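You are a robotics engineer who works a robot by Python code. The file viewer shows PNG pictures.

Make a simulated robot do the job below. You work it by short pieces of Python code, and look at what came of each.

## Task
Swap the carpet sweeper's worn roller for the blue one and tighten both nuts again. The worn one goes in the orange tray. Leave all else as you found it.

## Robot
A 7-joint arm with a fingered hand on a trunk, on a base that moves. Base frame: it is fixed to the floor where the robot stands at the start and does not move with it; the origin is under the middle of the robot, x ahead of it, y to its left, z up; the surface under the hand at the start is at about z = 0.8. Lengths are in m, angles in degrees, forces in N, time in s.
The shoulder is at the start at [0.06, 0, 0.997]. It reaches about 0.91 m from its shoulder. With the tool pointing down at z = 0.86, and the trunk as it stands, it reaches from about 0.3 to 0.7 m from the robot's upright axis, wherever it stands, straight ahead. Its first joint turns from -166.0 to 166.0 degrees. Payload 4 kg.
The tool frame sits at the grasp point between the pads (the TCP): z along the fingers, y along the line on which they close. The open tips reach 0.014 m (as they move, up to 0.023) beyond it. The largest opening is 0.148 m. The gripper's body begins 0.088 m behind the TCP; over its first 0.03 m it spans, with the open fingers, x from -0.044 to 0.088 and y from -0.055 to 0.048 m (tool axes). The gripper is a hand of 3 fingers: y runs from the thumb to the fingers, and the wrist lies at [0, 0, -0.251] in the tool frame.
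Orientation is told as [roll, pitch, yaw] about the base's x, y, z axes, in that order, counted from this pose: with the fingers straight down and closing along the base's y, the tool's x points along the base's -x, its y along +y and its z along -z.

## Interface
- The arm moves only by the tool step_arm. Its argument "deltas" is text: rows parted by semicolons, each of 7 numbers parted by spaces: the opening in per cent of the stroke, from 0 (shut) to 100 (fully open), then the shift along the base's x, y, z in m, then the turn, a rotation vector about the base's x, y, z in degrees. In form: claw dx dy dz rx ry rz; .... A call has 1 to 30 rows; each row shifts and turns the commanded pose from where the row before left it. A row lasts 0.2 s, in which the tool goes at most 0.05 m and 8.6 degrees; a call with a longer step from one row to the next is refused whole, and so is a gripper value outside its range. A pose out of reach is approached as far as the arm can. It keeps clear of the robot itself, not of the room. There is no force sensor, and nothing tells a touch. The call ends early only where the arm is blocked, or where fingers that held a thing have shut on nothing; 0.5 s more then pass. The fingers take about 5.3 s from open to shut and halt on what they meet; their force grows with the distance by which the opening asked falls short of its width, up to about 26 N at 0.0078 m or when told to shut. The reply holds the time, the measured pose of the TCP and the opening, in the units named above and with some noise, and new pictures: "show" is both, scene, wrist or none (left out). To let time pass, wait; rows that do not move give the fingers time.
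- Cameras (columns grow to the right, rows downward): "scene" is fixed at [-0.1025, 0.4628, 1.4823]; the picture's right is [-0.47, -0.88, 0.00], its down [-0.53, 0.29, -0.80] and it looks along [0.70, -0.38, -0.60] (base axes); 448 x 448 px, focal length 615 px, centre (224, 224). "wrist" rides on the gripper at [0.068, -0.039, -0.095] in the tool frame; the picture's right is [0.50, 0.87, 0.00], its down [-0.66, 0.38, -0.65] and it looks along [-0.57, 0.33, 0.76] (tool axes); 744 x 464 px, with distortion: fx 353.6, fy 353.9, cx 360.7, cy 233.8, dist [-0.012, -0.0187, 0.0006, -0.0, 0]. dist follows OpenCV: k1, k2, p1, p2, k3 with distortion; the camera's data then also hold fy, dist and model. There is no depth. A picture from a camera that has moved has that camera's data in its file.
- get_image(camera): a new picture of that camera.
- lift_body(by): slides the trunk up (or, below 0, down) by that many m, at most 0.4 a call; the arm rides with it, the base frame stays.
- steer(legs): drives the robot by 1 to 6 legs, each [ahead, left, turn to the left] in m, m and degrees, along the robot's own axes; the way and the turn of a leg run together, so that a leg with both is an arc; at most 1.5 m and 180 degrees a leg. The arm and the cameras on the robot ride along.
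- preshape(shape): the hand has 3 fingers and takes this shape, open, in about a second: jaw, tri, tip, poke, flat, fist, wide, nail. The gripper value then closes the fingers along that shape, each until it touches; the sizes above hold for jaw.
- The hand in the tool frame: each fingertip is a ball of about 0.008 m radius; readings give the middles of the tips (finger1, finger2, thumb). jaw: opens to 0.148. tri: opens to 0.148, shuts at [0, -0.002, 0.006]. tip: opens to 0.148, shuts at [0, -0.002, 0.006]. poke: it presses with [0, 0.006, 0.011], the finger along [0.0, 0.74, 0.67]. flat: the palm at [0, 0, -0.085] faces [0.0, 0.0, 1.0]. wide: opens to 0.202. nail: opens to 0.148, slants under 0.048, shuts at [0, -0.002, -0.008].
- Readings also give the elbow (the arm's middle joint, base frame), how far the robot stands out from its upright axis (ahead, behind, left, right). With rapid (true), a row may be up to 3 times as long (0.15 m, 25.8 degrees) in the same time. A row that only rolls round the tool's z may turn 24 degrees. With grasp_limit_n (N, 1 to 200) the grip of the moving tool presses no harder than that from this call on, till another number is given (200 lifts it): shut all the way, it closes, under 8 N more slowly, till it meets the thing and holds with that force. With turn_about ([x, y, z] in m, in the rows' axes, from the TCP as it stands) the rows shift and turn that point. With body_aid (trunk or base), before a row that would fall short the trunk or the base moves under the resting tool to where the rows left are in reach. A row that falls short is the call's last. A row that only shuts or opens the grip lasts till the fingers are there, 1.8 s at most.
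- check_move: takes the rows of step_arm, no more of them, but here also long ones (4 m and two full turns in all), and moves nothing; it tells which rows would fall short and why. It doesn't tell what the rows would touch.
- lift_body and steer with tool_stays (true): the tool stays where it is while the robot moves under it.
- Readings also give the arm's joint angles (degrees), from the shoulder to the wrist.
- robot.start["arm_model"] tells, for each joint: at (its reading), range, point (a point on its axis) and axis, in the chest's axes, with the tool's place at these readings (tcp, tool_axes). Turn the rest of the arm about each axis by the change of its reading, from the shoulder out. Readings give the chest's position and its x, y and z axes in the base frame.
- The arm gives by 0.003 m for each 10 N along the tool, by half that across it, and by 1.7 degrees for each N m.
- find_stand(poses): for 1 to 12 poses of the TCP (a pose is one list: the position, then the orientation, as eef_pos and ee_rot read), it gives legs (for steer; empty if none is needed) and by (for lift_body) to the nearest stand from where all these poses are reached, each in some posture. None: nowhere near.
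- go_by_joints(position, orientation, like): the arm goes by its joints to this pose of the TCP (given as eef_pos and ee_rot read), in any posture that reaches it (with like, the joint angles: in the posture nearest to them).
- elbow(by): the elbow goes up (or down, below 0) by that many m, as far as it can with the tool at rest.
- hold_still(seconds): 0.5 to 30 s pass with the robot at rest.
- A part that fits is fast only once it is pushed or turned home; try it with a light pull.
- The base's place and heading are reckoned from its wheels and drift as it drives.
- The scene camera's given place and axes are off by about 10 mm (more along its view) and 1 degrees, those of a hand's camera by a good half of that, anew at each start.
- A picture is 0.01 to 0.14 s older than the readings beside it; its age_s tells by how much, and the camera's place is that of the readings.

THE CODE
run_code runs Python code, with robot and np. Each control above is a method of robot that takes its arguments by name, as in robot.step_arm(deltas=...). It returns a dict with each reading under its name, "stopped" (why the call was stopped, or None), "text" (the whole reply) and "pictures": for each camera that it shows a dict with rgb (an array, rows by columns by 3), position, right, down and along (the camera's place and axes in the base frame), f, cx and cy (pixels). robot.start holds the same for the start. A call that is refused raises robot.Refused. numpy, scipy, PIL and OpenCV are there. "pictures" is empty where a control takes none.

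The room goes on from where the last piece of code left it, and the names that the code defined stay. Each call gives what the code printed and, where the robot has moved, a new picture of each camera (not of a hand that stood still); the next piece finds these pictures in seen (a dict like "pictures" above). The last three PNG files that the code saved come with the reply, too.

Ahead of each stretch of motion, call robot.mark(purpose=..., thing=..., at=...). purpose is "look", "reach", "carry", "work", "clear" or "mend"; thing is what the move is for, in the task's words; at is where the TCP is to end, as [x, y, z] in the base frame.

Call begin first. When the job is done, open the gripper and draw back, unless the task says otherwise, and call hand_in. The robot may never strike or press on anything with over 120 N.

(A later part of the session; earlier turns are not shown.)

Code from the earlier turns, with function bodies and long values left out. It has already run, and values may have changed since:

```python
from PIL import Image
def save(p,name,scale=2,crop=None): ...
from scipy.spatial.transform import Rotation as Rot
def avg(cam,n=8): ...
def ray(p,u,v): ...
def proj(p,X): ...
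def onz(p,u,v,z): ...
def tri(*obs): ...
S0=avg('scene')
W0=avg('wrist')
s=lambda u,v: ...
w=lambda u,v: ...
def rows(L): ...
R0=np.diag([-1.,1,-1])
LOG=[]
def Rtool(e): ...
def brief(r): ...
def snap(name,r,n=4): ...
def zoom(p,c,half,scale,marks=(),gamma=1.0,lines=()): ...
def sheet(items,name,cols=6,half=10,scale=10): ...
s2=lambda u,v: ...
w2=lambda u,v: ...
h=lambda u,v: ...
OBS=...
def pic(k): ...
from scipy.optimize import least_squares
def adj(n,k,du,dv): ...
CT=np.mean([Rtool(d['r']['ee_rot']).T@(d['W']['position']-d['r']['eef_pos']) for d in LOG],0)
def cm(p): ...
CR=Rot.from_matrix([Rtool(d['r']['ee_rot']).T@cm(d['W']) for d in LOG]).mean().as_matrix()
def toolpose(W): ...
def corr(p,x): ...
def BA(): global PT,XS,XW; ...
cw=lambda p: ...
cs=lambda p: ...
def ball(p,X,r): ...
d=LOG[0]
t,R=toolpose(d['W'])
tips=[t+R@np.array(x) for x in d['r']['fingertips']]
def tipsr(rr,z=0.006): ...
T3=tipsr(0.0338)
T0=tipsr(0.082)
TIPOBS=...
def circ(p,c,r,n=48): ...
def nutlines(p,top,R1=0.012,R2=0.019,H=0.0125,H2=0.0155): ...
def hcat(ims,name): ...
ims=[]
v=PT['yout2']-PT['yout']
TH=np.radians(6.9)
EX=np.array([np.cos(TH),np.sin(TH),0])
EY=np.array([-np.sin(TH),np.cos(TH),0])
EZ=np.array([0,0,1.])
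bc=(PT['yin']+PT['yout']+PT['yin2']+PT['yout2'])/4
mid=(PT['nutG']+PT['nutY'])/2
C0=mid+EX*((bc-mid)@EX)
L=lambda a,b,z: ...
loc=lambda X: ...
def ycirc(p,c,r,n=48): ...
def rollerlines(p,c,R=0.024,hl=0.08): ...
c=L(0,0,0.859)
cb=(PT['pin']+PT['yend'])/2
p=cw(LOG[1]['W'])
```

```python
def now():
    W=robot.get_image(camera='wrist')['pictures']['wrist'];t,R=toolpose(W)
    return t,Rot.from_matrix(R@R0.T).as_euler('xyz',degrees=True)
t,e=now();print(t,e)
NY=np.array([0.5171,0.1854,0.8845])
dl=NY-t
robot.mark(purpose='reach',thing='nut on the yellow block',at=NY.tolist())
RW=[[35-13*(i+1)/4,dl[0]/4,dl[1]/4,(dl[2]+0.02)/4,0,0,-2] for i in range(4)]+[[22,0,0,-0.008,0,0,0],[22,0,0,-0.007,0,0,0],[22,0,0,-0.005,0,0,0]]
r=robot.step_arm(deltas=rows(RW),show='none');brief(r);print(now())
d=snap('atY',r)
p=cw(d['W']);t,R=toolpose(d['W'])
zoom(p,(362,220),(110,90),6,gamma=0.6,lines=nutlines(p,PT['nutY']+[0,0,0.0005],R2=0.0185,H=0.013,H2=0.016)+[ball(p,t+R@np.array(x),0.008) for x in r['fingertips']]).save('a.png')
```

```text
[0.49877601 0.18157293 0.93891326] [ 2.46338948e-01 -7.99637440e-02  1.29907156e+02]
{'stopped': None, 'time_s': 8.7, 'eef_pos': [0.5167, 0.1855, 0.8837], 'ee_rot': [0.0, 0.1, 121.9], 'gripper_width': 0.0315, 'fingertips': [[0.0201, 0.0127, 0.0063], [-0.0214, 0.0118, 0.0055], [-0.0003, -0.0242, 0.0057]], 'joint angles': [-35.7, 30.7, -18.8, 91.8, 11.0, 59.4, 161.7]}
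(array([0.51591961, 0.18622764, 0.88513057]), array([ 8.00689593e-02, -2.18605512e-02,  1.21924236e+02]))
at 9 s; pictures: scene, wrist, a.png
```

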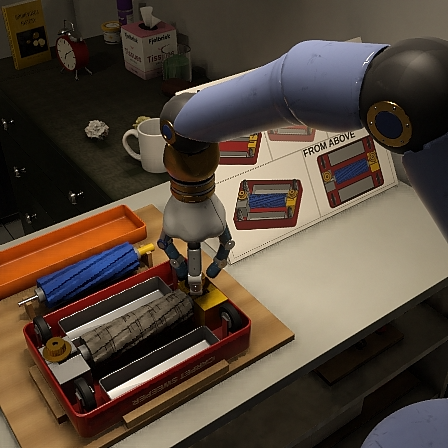

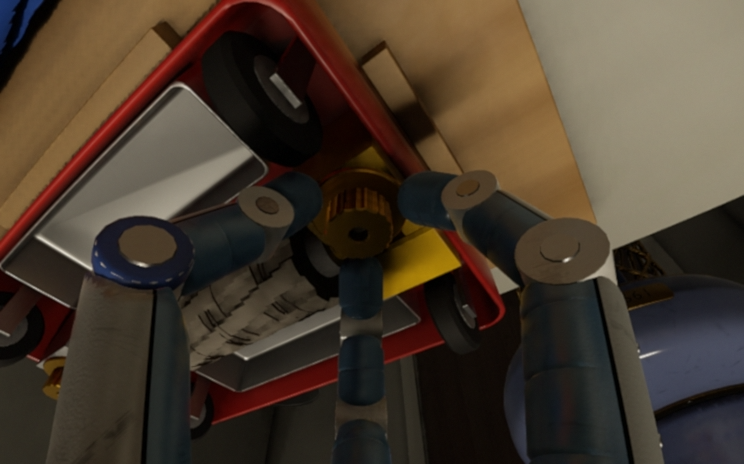

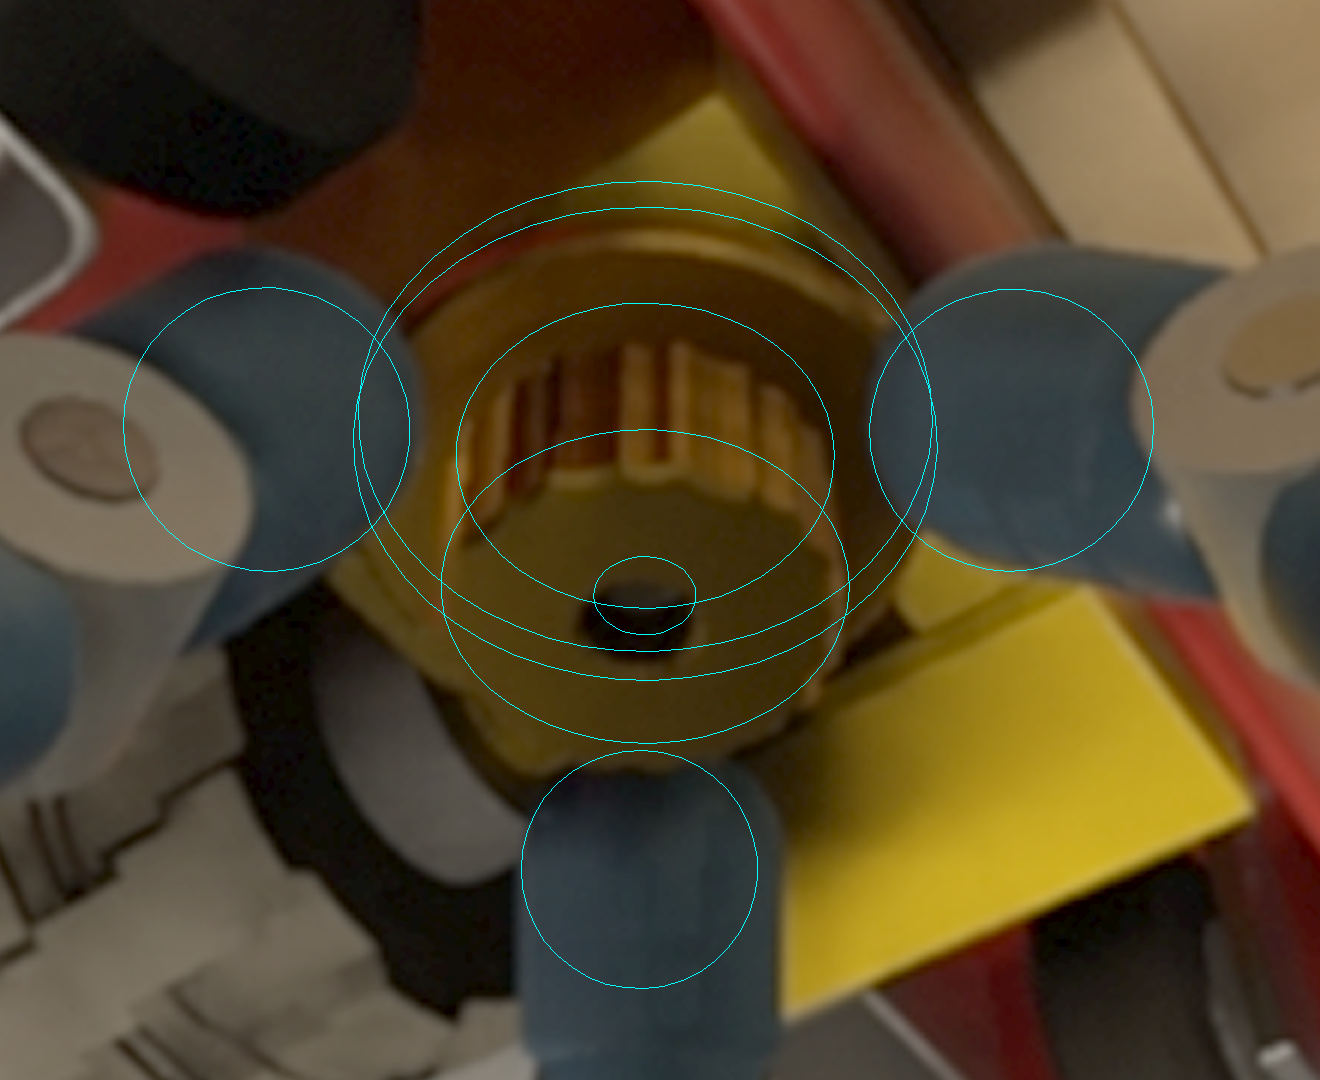

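```python
z6=lambda x,y:(252+x/6,130+y/6)
OBS['nutY'][4]=z6(637,627);OBS['yin'][4]=z6(783,1024);OBS['yout'][4]=z6(1257,812);OBS['yout2'][4]=z6(720,88)
def measpose(d):
    t,R=toolpose(d['W']);t2=np.array(d['r']['eef_pos']);R2=Rtool(d['r']['ee_rot'])
    return (t+t2)/2,Rot.from_matrix([R,R2]).mean().as_matrix()
def campose(W,t,R):
    q=dict(W);q['position']=t+R@CT;q['right'],q['down'],q['along']=(R@CR).T;return q
def BA():
    global XW,XS,PT,DP
    names=list(OBS);fr=sorted({k for n in names for k in OBS[n] if k!='S'});MP={k:measpose(LOG[k]) for k in fr}
    o0=12+3*len(names)
    x0=np.concatenate([np.zeros(12)]+[tri(*[(pic(k),*c) for k,c in OBS[n].items()])[0] for n in names]+[np.zeros(6*len(fr))])
    def f(x):
        res=[x[:3]/0.004,x[3:6]/0.008,x[6:9]/0.01,x[9:12]/0.015]
        cams={'S':corr(S0,x[6:12])};tp_={}
        for j,k in enumerate(fr):
            dx=x[o0+6*j:o0+6*j+6];res+=[dx[:3]/0.0004,dx[3:]/0.0015]
            tp_[k]=(MP[k][0]+dx[:3],Rot.from_rotvec(dx[3:]).as_matrix()@MP[k][1])
            cams[k]=corr(campose(LOG[k]['W'],*tp_[k]),x[:6])
        for i,n in enumerate(names):
            for k,c in OBS[n].items(): res.append((proj(cams[k],x[12+3*i:15+3*i])[0]-c)/0.5)
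        for cam,i,tp,c,sg in TIPOBS:
            t,R=tp_[i];res.append((proj(cams['S' if cam=='S' else i],t+R@np.array(tp))[0]-c)/sg)
        f.tp=tp_;f.cams=cams
        return np.concatenate(res)
    o=least_squares(f,x0,loss='soft_l1',x_scale=0.001);f(o.x);DP=f.cams
    sd=np.sqrt(np.diag(np.linalg.inv(o.jac.T@o.jac)))
    XW,XS=o.x[:6],o.x[6:12];PT={n:o.x[12+3*i:15+3*i] for i,n in enumerate(names)}
    print('rms',np.sqrt(np.mean(o.fun**2)),'max',np.abs(o.fun).max());print('XW',XW.round(4),sd[:6].round(4));print('XS',XS.round(4))
    for i,n in enumerate(names): print(n,PT[n].round(4),sd[12+3*i:15+3*i].round(4))
    print({k:v[0].round(4) for k,v in f.tp.items()})
    return o
o=BA()
```

```text
rms 0.5923864025938098 max 1.8757347080073312
XW [ 0.0002 -0.0036  0.      0.0018 -0.0013  0.0012] [0.0006 0.0006 0.0006 0.0027 0.0029 0.0031]
XS [-0.0067 -0.004  -0.0045  0.0017 -0.0027  0.0053]
nutY [0.5166 0.1856 0.8822] [0.0004 0.0005 0.0008]
nutG [0.4886 0.4063 0.882 ] [0.0011 0.0012 0.001 ]
yin [0.4616 0.2017 0.8664] [0.0004 0.0004 0.0008]
yout [0.4669 0.1602 0.8663] [0.0004 0.0004 0.0008]
yin2 [0.5324 0.2108 0.8664] [0.0005 0.0007 0.0011]
yout2 [0.5379 0.1691 0.867 ] [0.0004 0.0005 0.0009]
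board [0.4032 0.0838 0.8117] [0.0006 0.0005 0.0013]
boardfar [0.814  0.1367 0.8122] [0.0039 0.0015 0.0028]
gin [0.4395 0.3768 0.8651] [0.0011 0.0013 0.0013]
pin [0.6266 0.4281 0.8448] [0.0018 0.0016 0.0016]
yend [0.6547 0.1989 0.8459] [0.0022 0.001  0.002 ]
{0: array([0.3837, 0.1046, 0.9967]), 1: array([0.4462, 0.1271, 0.9966]), 2: array([0.4864, 0.1634, 0.9874]), 3: array([0.4983, 0.1811, 0.9391]), 4: array([0.5164, 0.1851, 0.8843])}
at 9 s; pictures: none, as the robot has not moved
```

```python
robot.mark(purpose='work',thing='nut on the yellow block',at=NY.tolist())
r=robot.step_arm(deltas=rows([[0,0,0,0,0,0,0]]),show='none');brief(r)
d1=snap('gripY',r)
r=robot.step_arm(deltas=rows([[0,0,0,0.00004,0,0,a] for a in [5,8,12,15,20,20,20,20]]),show='none');brief(r)
d2=snap('turnY1',r)
def nz(d,sc=6,**k): return zoom(d['W'],(361,220),(62,62),sc,gamma=0.6,**k)
hcat([nz(d1),nz(d2)],'a.png')
```

```text
{'stopped': None, 'time_s': 9.8, 'eef_pos': [0.5165, 0.1853, 0.8837], 'ee_rot': [0.0, 0.1, 121.9], 'gripper_width': 0.0198, 'fingertips': [[0.0131, 0.0085, 0.0061], [-0.0155, 0.0084, 0.007], [0.0004, -0.0182, 0.0064]], 'joint angles': [-35.7, 30.6, -18.9, 91.9, 11.0, 59.4, 161.8]}
{'stopped': None, 'time_s': 11.9, 'eef_pos': [0.5179, 0.1831, 0.8856], 'ee_rot': [0.0, -0.3, -117.9], 'gripper_width': 0.012, 'fingertips': [[-0.0036, 0.0084, 0.0002], [-0.0038, -0.0034, 0.0001], [-0.0002, -0.0108, 0.0028]], 'joint angles': [-17.6, 29.6, 5.9, 91.7, -3.6, 59.1, 52.5]}
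at 12 s; pictures: scene, wrist, a.png
```

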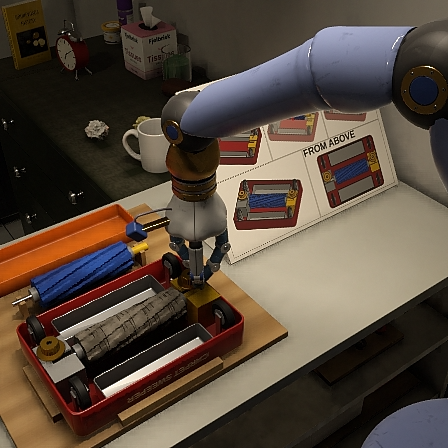

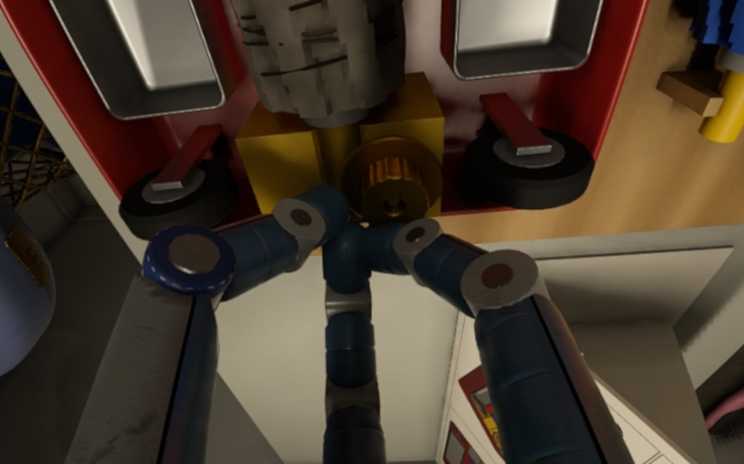

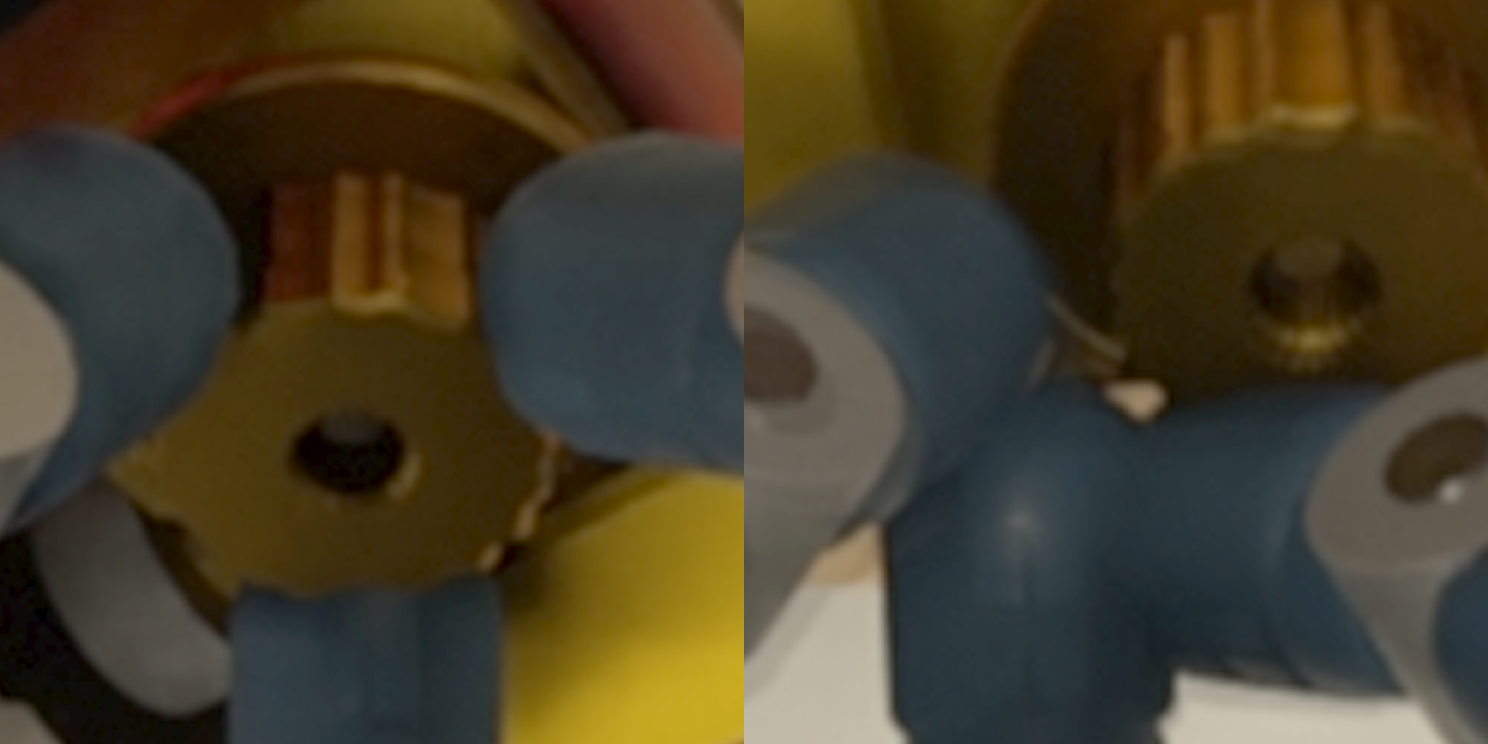

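```python
p=cw(d2['W']);print('nut now',onz(p,394.3,206.3,0.8822))
robot.mark(purpose='mend',thing='nut on the yellow block',at=[0.5165,0.185,0.905])
r=robot.step_arm(deltas=rows([[3,0,0,0.007,0,0,0],[5,0,0,0.007,0,0,0],[12,0,0,0.006,0,0,0],[22,0,0,0,0,0,0]]),show='none');brief(r)
d=snap('mend1',r);print(len(LOG)-1)
save(d['W'],'a.png',2);save(d['S'],'b.png',4,(0,180,300,448))
```

```text
nut now [0.52676669 0.19175606 0.8822    ]
{'stopped': None, 'time_s': 13.5, 'eef_pos': [0.517, 0.1833, 0.9039], 'ee_rot': [0.0, 0.0, -117.9], 'gripper_width': 0.0318, 'fingertips': [[0.021, 0.0122, 0.0064], [-0.0198, 0.0121, 0.0061], [0.001, -0.0232, 0.0053]], 'joint angles': [-17.6, 28.2, 6.0, 90.3, -3.2, 61.7, 52.4]}
7
at 14 s; pictures: scene, wrist, a.png, b.png
```

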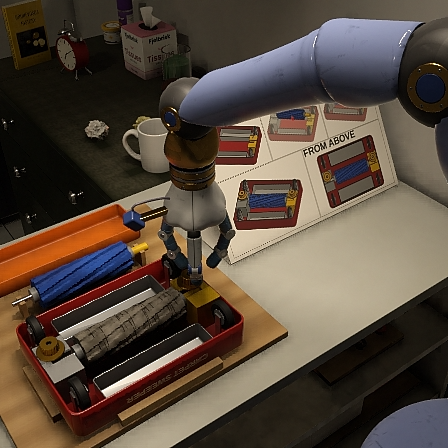

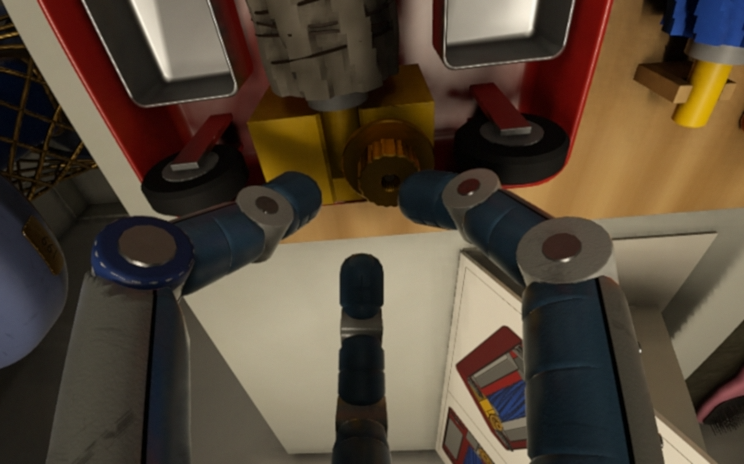

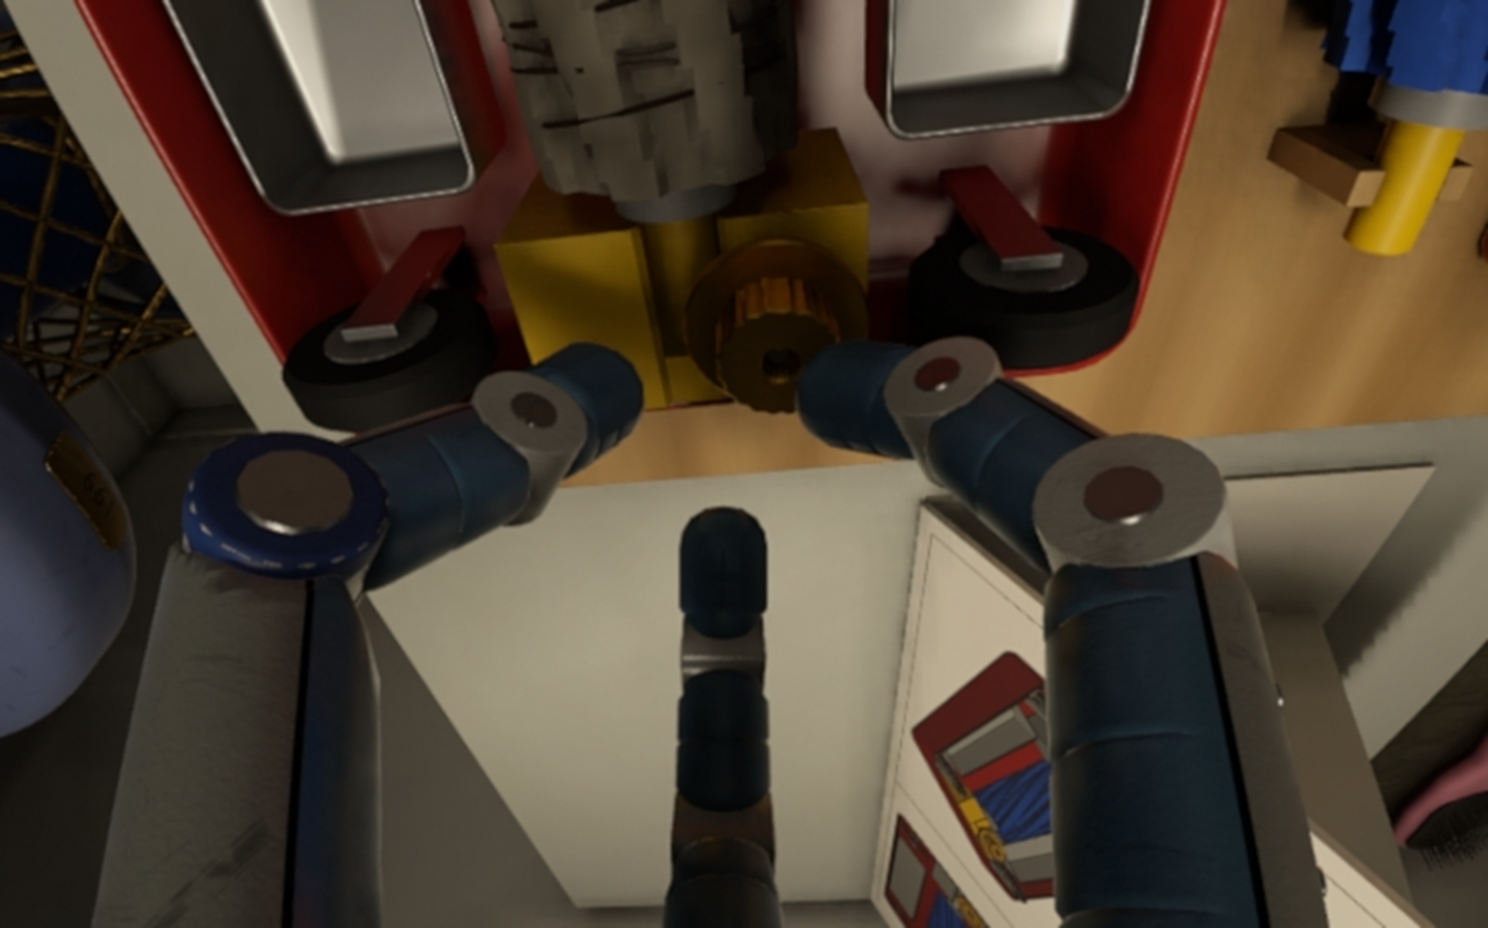

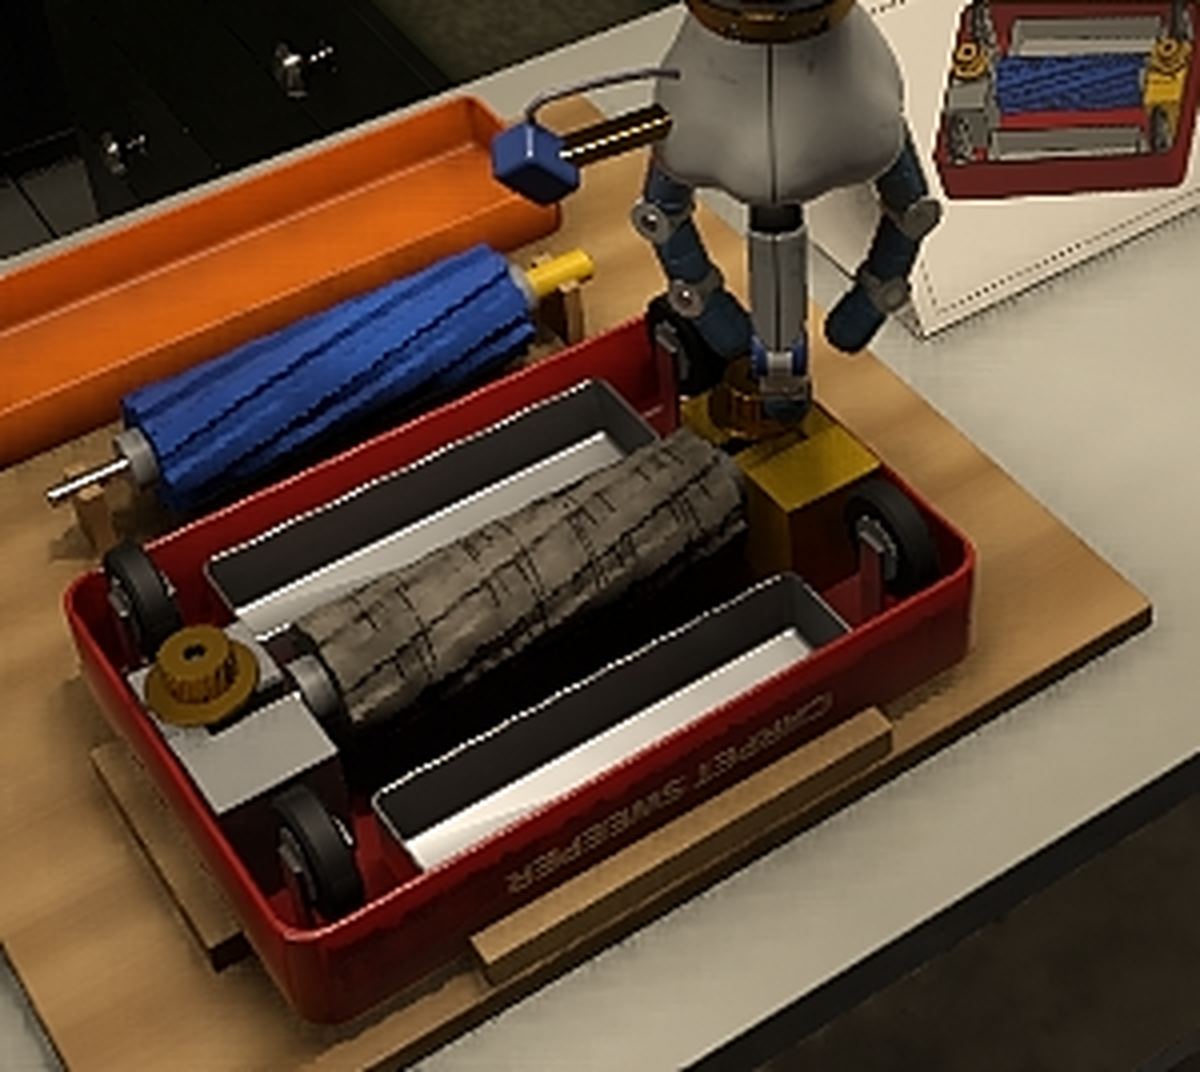

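```python
for i,d in enumerate(LOG): print(i,d['name'],toolpose(d['W'])[0].round(4),d['r']['eef_pos'],d['r']['robot x, y, heading'],d['r']['chest position'],d['r']['elbow'])
print(LOG[6]['r']['text'])
def wc(d): return cw(campose(d['W'],*measpose(d)))
d=LOG[7];p=wc(d)
for n,c in [('yin',h(495,244)),('yin2',h(867,202)),('nutY',h(781,365))]:
    X=onz(p,*c,PT[n][2]);print(n,X.round(4),(X-PT[n]).round(4))
q=cs(d['S'])
for n,c in [('yin',s2(789,513)),('yout',s2(882,464)),('nutG',s2(195,653)),('gin',s2(337,751)),('board',s2(1153,606)),('pin',s2(50,496)),('yend',s2(590,263))]:
    X=onz(q,*c,PT[n][2]);print(n,X.round(4),(X-PT[n]).round(4))
top=onz(p,*h(781,365),0.8822)
hcat([zoom(p,(385,165),62,6,gamma=0.5,lines=nutlines(p,top,R2=0.0185,H=0.013,H2=0.016)),zoom(LOG[6]['W'],(392,185),62,6,gamma=0.5)],'a.png')
```

```text
0 start [0.383  0.1048 0.9969] [0.3833, 0.1042, 0.9963] [-0.0021, 0.0003, -0.0] [-0.0002, 0.0009, 0.9968] [0.0817, 0.0085, 1.338]
1 a1 [0.4461 0.1268 0.9967] [0.4464, 0.1268, 0.9964] [-0.0021, 0.0003, -0.0] [-0.0003, 0.0008, 0.9968] [0.1494, 0.0272, 1.3223]
2 a2 [0.4862 0.1629 0.9872] [0.4867, 0.1625, 0.9876] [-0.0021, 0.0003, -0.0] [0.0, 0.0009, 0.9968] [0.1876, 0.0535, 1.3052]
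3 a3 [0.4988 0.1816 0.9389] [0.4991, 0.1815, 0.9394] [-0.0021, 0.0003, -0.0] [-0.0002, 0.0009, 0.9968] [0.2036, 0.0911, 1.2906]
4 atY [0.5159 0.1862 0.8851] [0.5167, 0.1855, 0.8837] [-0.0021, 0.0003, -0.0] [0.0, 0.0009, 0.9968] [0.2304, 0.1079, 1.27]
5 gripY [0.5158 0.1861 0.8851] [0.5165, 0.1853, 0.8837] [-0.0021, 0.0003, -0.0] [-0.0001, 0.0009, 0.9967] [0.2304, 0.1079, 1.27]
6 turnY1 [0.5153 0.1818 0.8878] [0.5179, 0.1831, 0.8856] [-0.0021, 0.0003, -0.0] [-0.0004, 0.0007, 0.9969] [0.2463, 0.0648, 1.271]
7 mend1 [0.5152 0.1842 0.9047] [0.517, 0.1833, 0.9039] [-0.0021, 0.0003, -0.0] [-0.0001, 0.0009, 0.9968] [0.2387, 0.0634, 1.276]
time_s: 11.9
eef_pos: [0.5179, 0.1831, 0.8856]
ee_rot: [0.0, -0.3, -117.9]
gripper_width: 0.012
shape: jaw
fingertips: [[-0.0036, 0.0084, 0.0002], [-0.0038, -0.0034, 0.0001], [-0.0002, -0.0108, 0.0028]]
joint angles: [-17.6, 29.6, 5.9, 91.7, -3.6, 59.1, 52.5]
elbow: [0.2463, 0.0648, 1.271]
joints allow a turn about the tool's z of: [160.0, -260.0]
trunk travel left (down, up): [-0.432, 0.158]
robot x, y, heading: [-0.0021, 0.0003, -0.0]
stands out: [0.57, 0.285, 0.339, 0.261]
chest position: [-0.0004, 0.0007, 0.9969]
chest axes: [[1.0, -0.0001, 0.0002], [0.0001, 1.0, 0.0001], [-0.0002, -0.0001, 1.0]]
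yin [0.4722 0.2081 0.8664] [0.0105 0.0065 0.    ]
yin2 [0.5417 0.2185 0.8664] [0.0094 0.0077 0.    ]
nutY [0.5272 0.193  0.8822] [0.0106 0.0073 0.    ]
yin [0.4713 0.2084 0.8664] [0.0096 0.0067 0.    ]
yout [0.4776 0.1675 0.8663] [0.0107 0.0073 0.    ]
nutG [0.4926 0.4135 0.882 ] [0.004  0.0072 0.    ]
gin [0.4459 0.3833 0.8651] [0.0064 0.0065 0.    ]
board [0.4132 0.0887 0.8117] [0.01   0.0048 0.    ]
pin [0.6313 0.4362 0.8448] [0.0047 0.0081 0.    ]
yend [0.6606 0.2073 0.8459] [0.0059 0.0084 0.    ]
at 14 s; pictures: a.png
```

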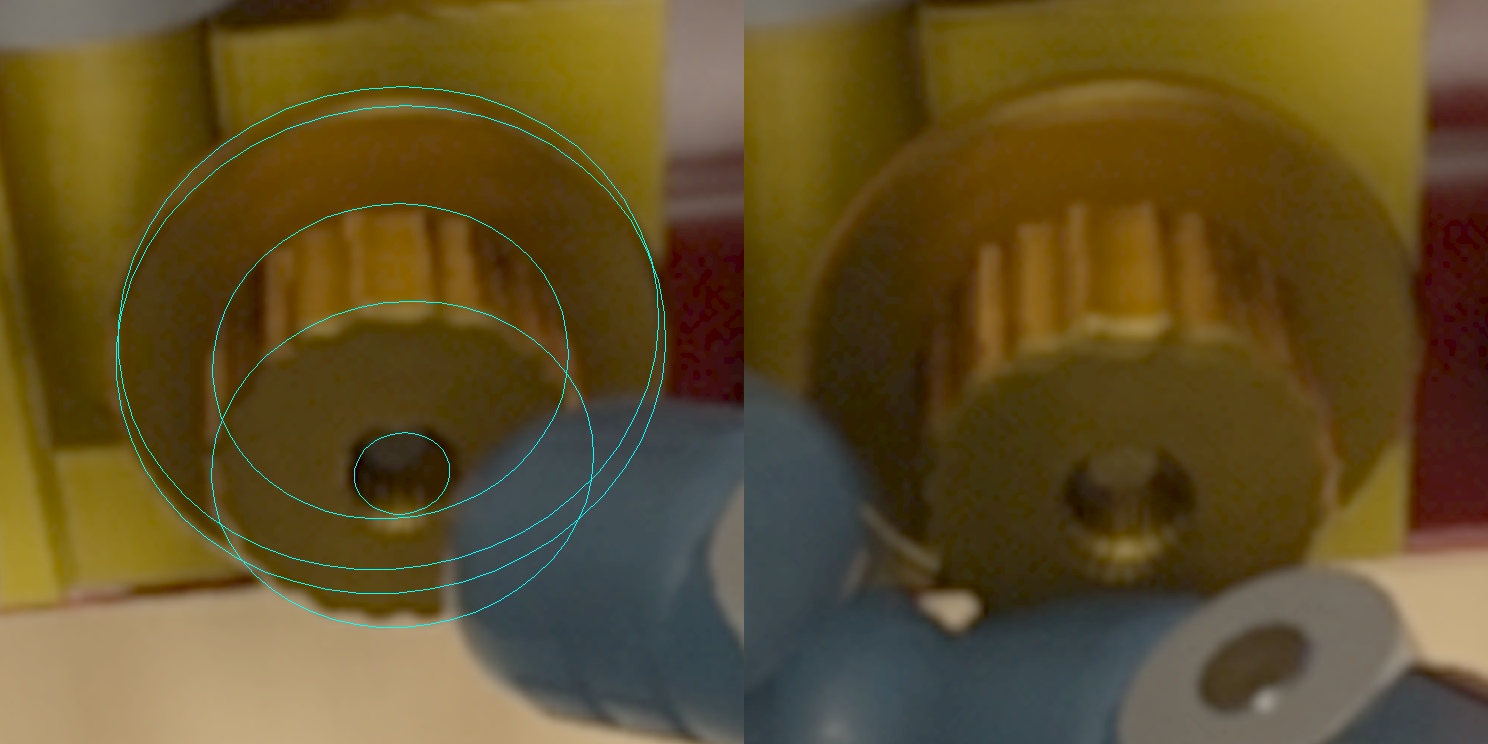

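```python
def pol(r):
    T=np.array(r['fingertips']);out=[]
    for t,a in zip(T,np.radians([30,150,270])):
        out.append([t[0]*np.cos(a)+t[1]*np.sin(a),-t[0]*np.sin(a)+t[1]*np.cos(a),t[2]])
    return (np.array(out)*1000).round(1)
def st(r):
    P_=pol(r);print(r['stopped'],'t',r['time_s'],r['eef_pos'],r['ee_rot'],'w',r['gripper_width'],'rad',P_[:,0],'lag',P_[:,1],'z',P_[:,2],'j',r['joint angles'][0],r['joint angles'][2],r['joint angles'][6])
t=measpose(LOG[7])[0]
NY=np.array([0.5267,0.1927,0.8845]);dl=NY-t;print(dl)
robot.mark(purpose='mend',thing='nut on the yellow block',at=NY.tolist())
r=robot.step_arm(deltas=rows([[22,dl[0]*.6,dl[1]*.6,-0.001,0,0,0],[22,dl[0]*.4,dl[1]*.4,-0.003,0,0,0],[22,0,0,-0.008,0,0,0],[22,0,0,dl[2]+0.012,0,0,0]]),show='none');st(r)
d=snap('atY2',r);print(measpose(d)[0])
t,R=measpose(d);p=wc(d)
nz(d,10,lines=nutlines(p,[t[0],t[1],0.8822],R2=0.0185,H=0.013,H2=0.016)).save('a.png')
```

```text
[ 0.01058972  0.00893527 -0.01978245]
None t 14.7 [0.5268, 0.1942, 0.8836] [0.0, 0.0, -117.9] w 0.0321 rad [24.3 24.1 23.2] lag [ 0.1 -0.6  1. ] z [6.4 5.7 5.3] j -18.4 5.8 53.1
[0.52743604 0.19385441 0.88442167]
at 15 s; pictures: scene, wrist, a.png
```

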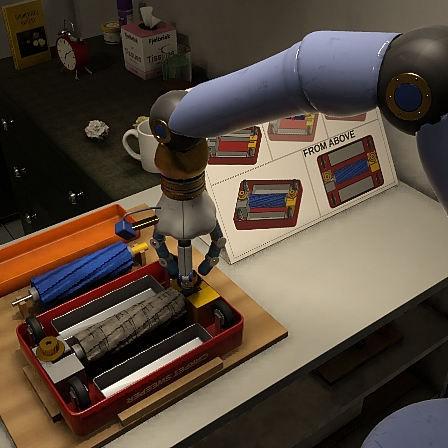

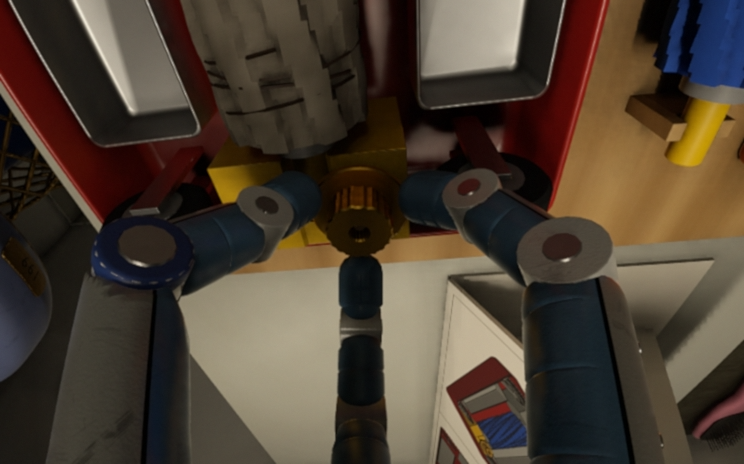

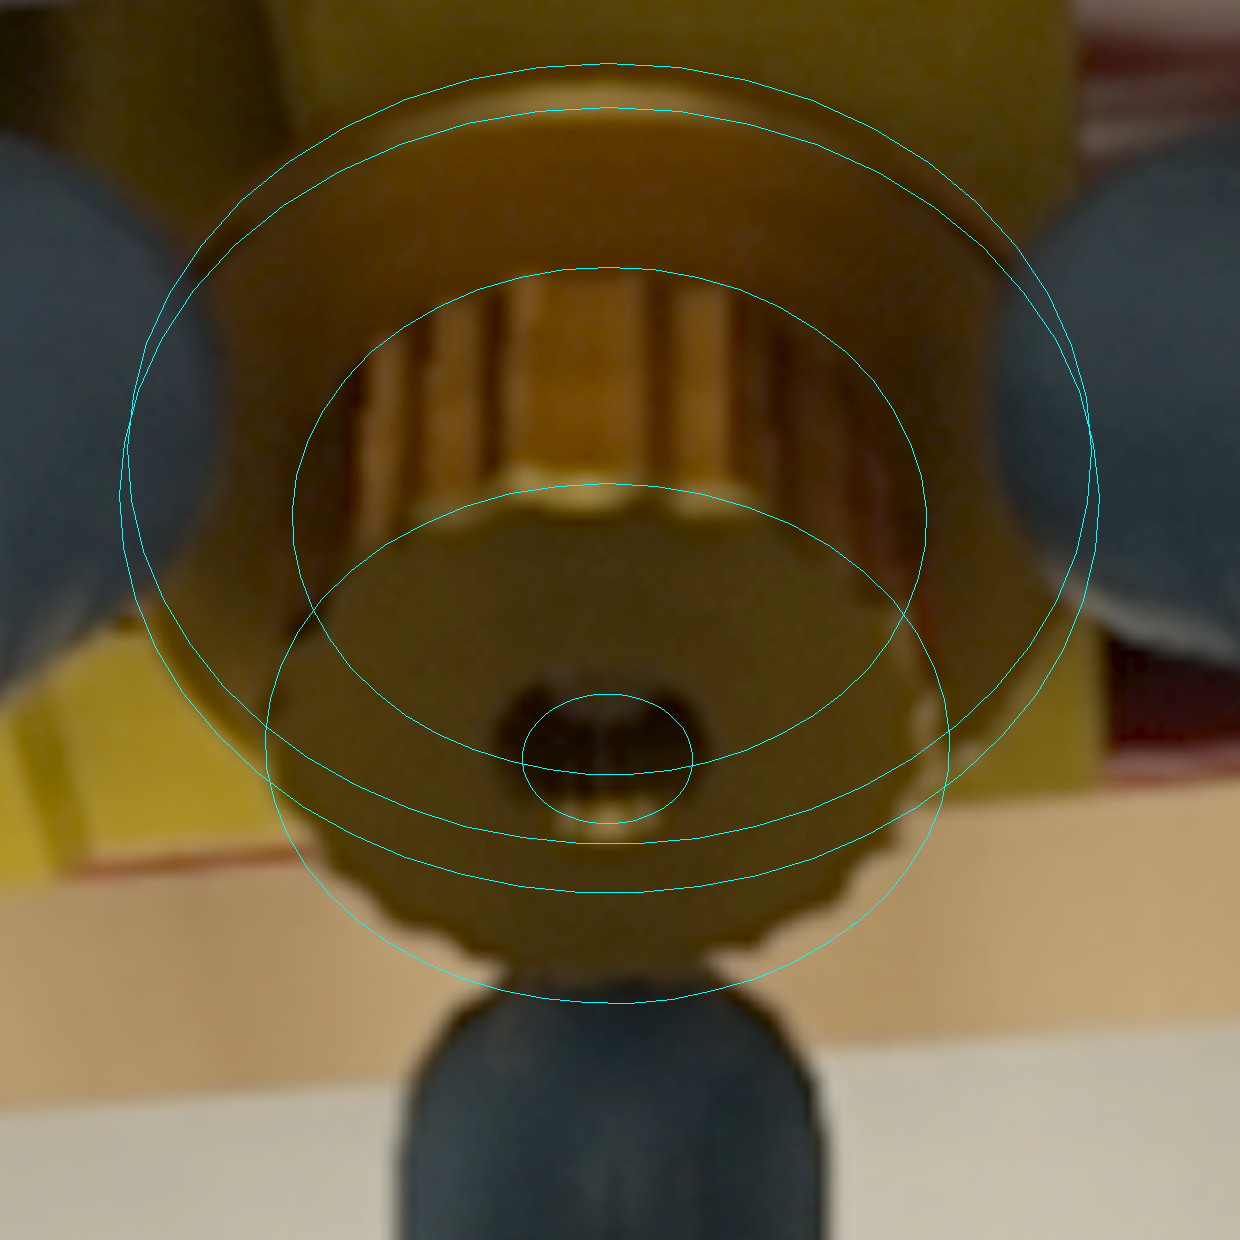

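```python
robot.mark(purpose='work',thing='nut on the yellow block',at=NY.tolist())
G=12.3
r=robot.step_arm(deltas=rows([[G,0,0,0,0,0,0]]),show='none');st(r)
ds=[snap('g',r)]
for i in range(2):
    r=robot.step_arm(deltas=rows([[G,0,0,0,0,0,5]]*2),show='none');st(r)
    ds.append(snap('g',r))
    if abs(pol(r)[:,1]).max()>3.5: break
hcat([nz(d,4.5) for d in ds],'a.png')
```

```text
None t 16.2 [0.527, 0.1943, 0.8832] [0.0, 0.0, -118.0] w 0.0222 rad [17.  17.1 17.7] lag [0.7 0.8 0.2] z [4.4 4.8 4.9] j -18.4 5.8 53.1
None t 17.1 [0.5269, 0.1941, 0.8834] [-0.1, -0.1, -108.3] w 0.0218 rad [17.1 17.1 17.7] lag [2.2 0.8 0.2] z [4.4 4.8 4.9] j -16.9 7.8 44.2
None t 18.1 [0.5267, 0.1941, 0.8835] [-0.1, -0.2, -98.2] w 0.0218 rad [17.1 16.1 17.8] lag [ 2.2  1.2 -0.1] z [4.4 4.3 4.8] j -15.5 9.9 35.1
at 18 s; pictures: scene, wrist, a.png
```

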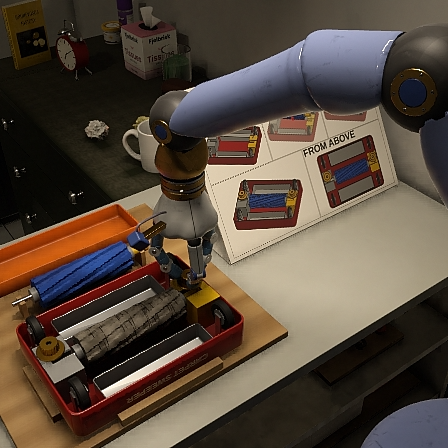

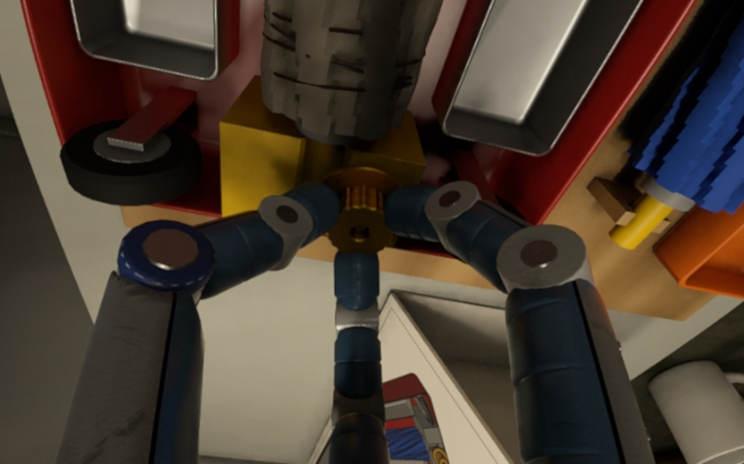

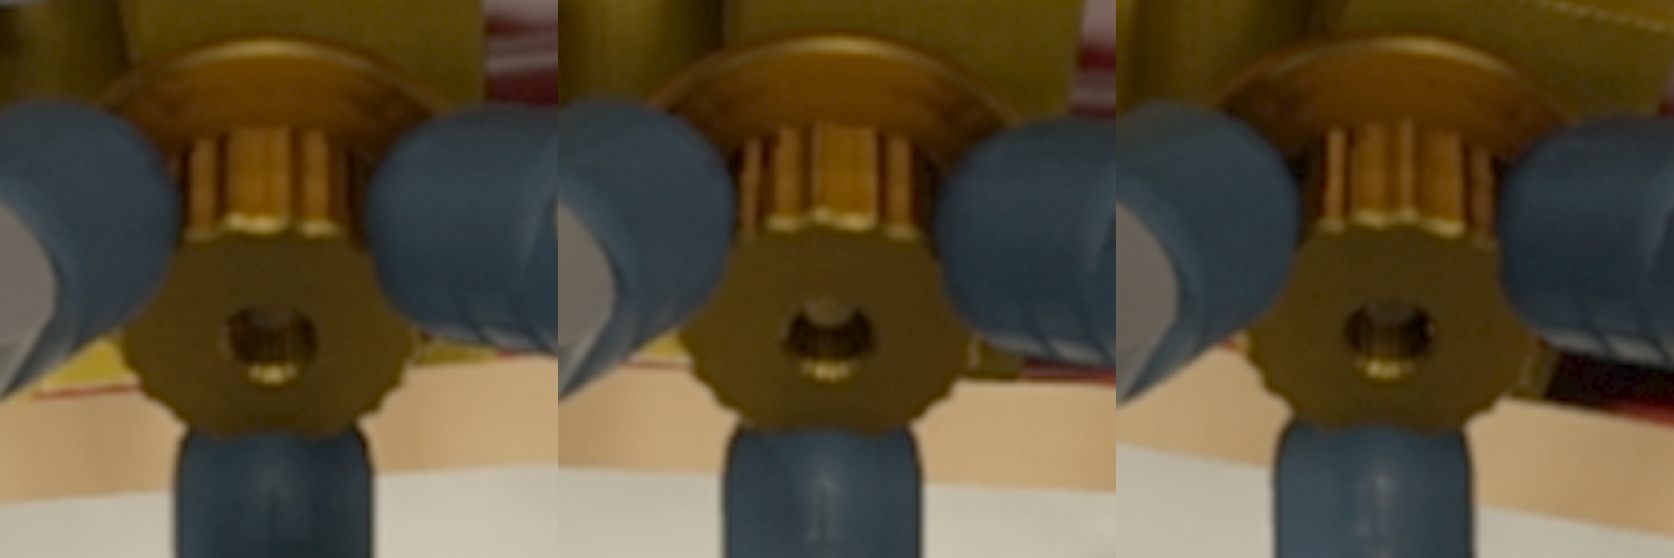

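```python
def cyaw(d):
    t,R=toolpose(d['W']);return t.round(4),Rot.from_matrix(R@R0.T).as_euler('xyz',degrees=True).round(2)
for d in LOG[-4:]: print(cyaw(d))
G=10.0
r=robot.step_arm(deltas=rows([[G,0,0,0,0,0,0]]),show='none');st(r)
ds=[snap('g',r)];print(cyaw(ds[-1]))
for i in range(2):
    r=robot.step_arm(deltas=rows([[G,0,0,0,0,0,4]]*2),show='none');st(r)
    ds.append(snap('g',r));print(cyaw(ds[-1]))
    if abs(pol(r)[:,1]).max()>4: break
hcat([nz(d,4.5) for d in ds],'a.png')
```

```text
(array([0.5281, 0.1935, 0.8852]), array([  -0.19,   -0.27, -118.09]))
(array([0.5282, 0.1935, 0.8848]), array([  -0.18,   -0.24, -118.15]))
(array([0.527 , 0.1932, 0.8845]), array([  -0.13,   -0.15, -108.43]))
(array([0.527 , 0.1939, 0.885 ]), array([ -0.14,  -0.26, -98.2 ]))
None t 18.8 [0.5265, 0.1939, 0.8832] [-0.1, -0.3, -98.3] w 0.0218 rad [16.7 14.9 17.8] lag [ 0.6  0.8 -0.1] z [4.2 4.3 4.8] j -15.5 9.9 35.2
(array([0.5268, 0.1937, 0.8847]), array([ -0.15,  -0.26, -98.27]))
None t 19.6 [0.5266, 0.1941, 0.8833] [-0.1, -0.2, -90.5] w 0.0218 rad [16.7 15.7 17.8] lag [ 0.6  2.2 -0.1] z [4.2 4.8 4.8] j -14.4 11.5 28.2
(array([0.5286, 0.1937, 0.8853]), array([ -0.11,  -0.19, -90.53]))
None t 20.4 [0.5267, 0.194, 0.8833] [-0.1, -0.2, -82.4] w 0.0218 rad [16.7 16.3 17.8] lag [ 0.6  0.3 -0.1] z [4.2 4.9 4.8] j -13.3 13.2 20.9
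(array([0.5279, 0.1931, 0.8853]), array([ -0.24,  -0.25, -82.41]))
at 20 s; pictures: scene, wrist, a.png
```

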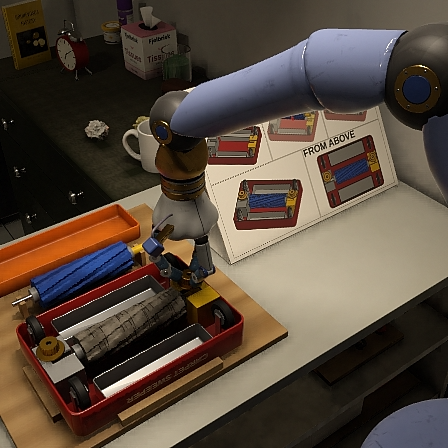

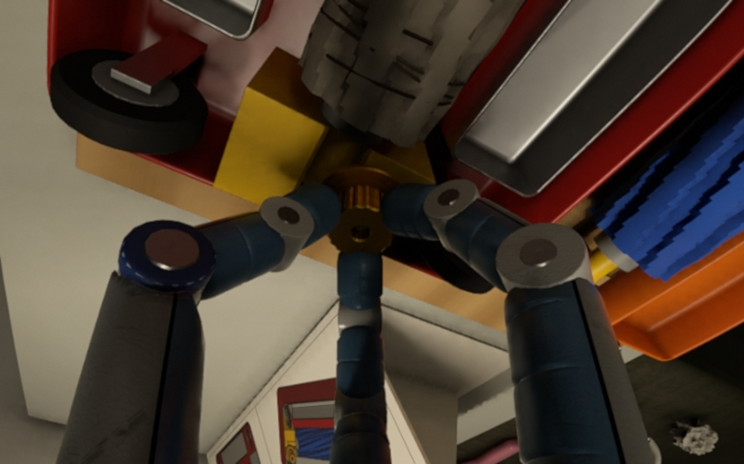

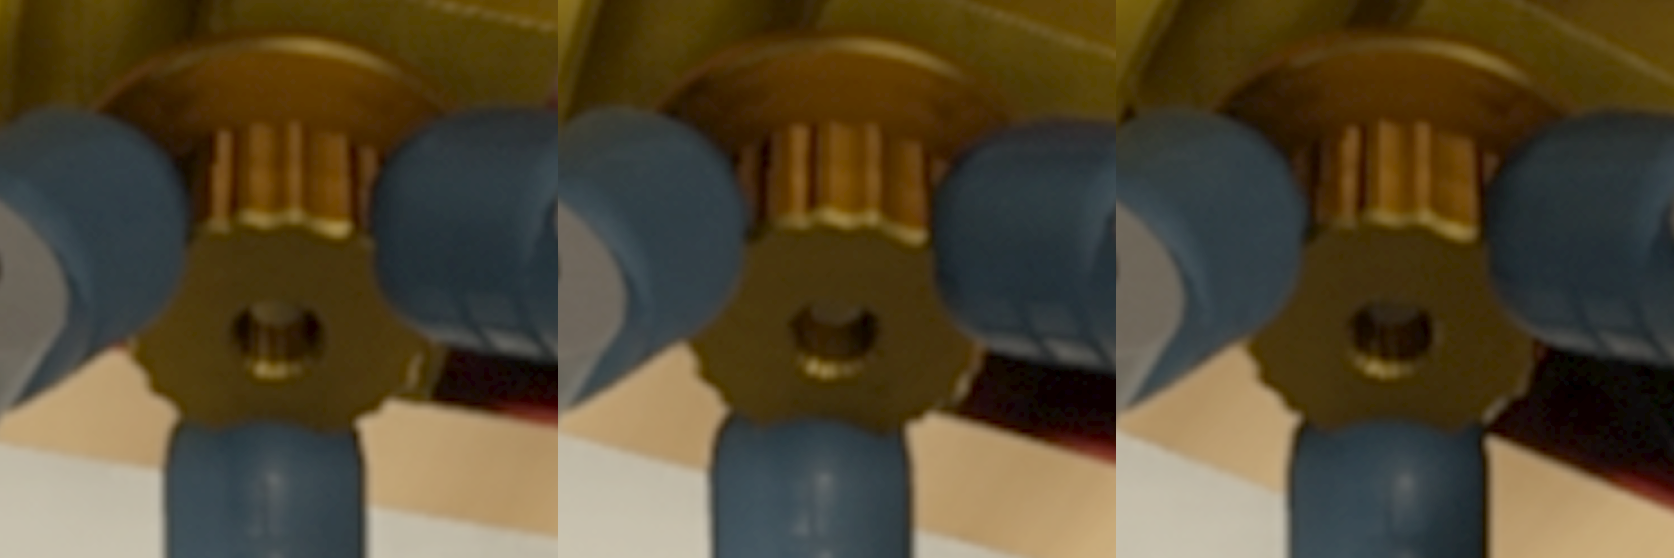

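```python
ds=[LOG[-1]]
for i in range(2):
    r=robot.step_arm(deltas=rows([[G,0,0,0.00004,0,0,12]]*8),show='none');st(r)
    ds.append(snap('g',r));print(cyaw(ds[-1]))
    if abs(pol(r)[:,1]).max()>3 or r['stopped']: break
print(r['text'])
hcat([nz(d,4.5) for d in ds],'a.png')
```

```text
None t 22.4 [0.525, 0.1937, 0.8849] [-0.1, -0.1, 14.1] w 0.0224 rad [11.4 20.5 15.5] lag [1.6 3.1 0.4] z [2.7 4.4 4.4] j 0.6 33.6 -66.1
(array([0.5249, 0.194 , 0.8864]), array([-0.05, -0.21, 14.07]))
time_s: 22.4
eef_pos: [0.525, 0.1937, 0.8849]
ee_rot: [-0.1, -0.1, 14.1]
gripper_width: 0.0224
shape: jaw
fingertips: [[0.0091, 0.0071, 0.0027], [-0.0193, 0.0076, 0.0044], [0.0004, -0.0155, 0.0044]]
joint angles: [0.6, 35.0, 33.6, 89.0, -21.1, 62.3, -66.1]
elbow: [0.2772, 0.0181, 1.2553]
joints allow a turn about the tool's z of: [290.0, -130.0]
trunk travel left (down, up): [-0.432, 0.158]
robot x, y, heading: [-0.0021, 0.0003, -0.0]
stands out: [0.579, 0.285, 0.339, 0.261]
chest position: [-0.0006, 0.0007, 0.9968]
chest axes: [[1.0, -0.0002, 0.0004], [0.0002, 1.0, 0.0001], [-0.0004, -0.0001, 1.0]]
at 22 s; pictures: scene, wrist, a.png
```

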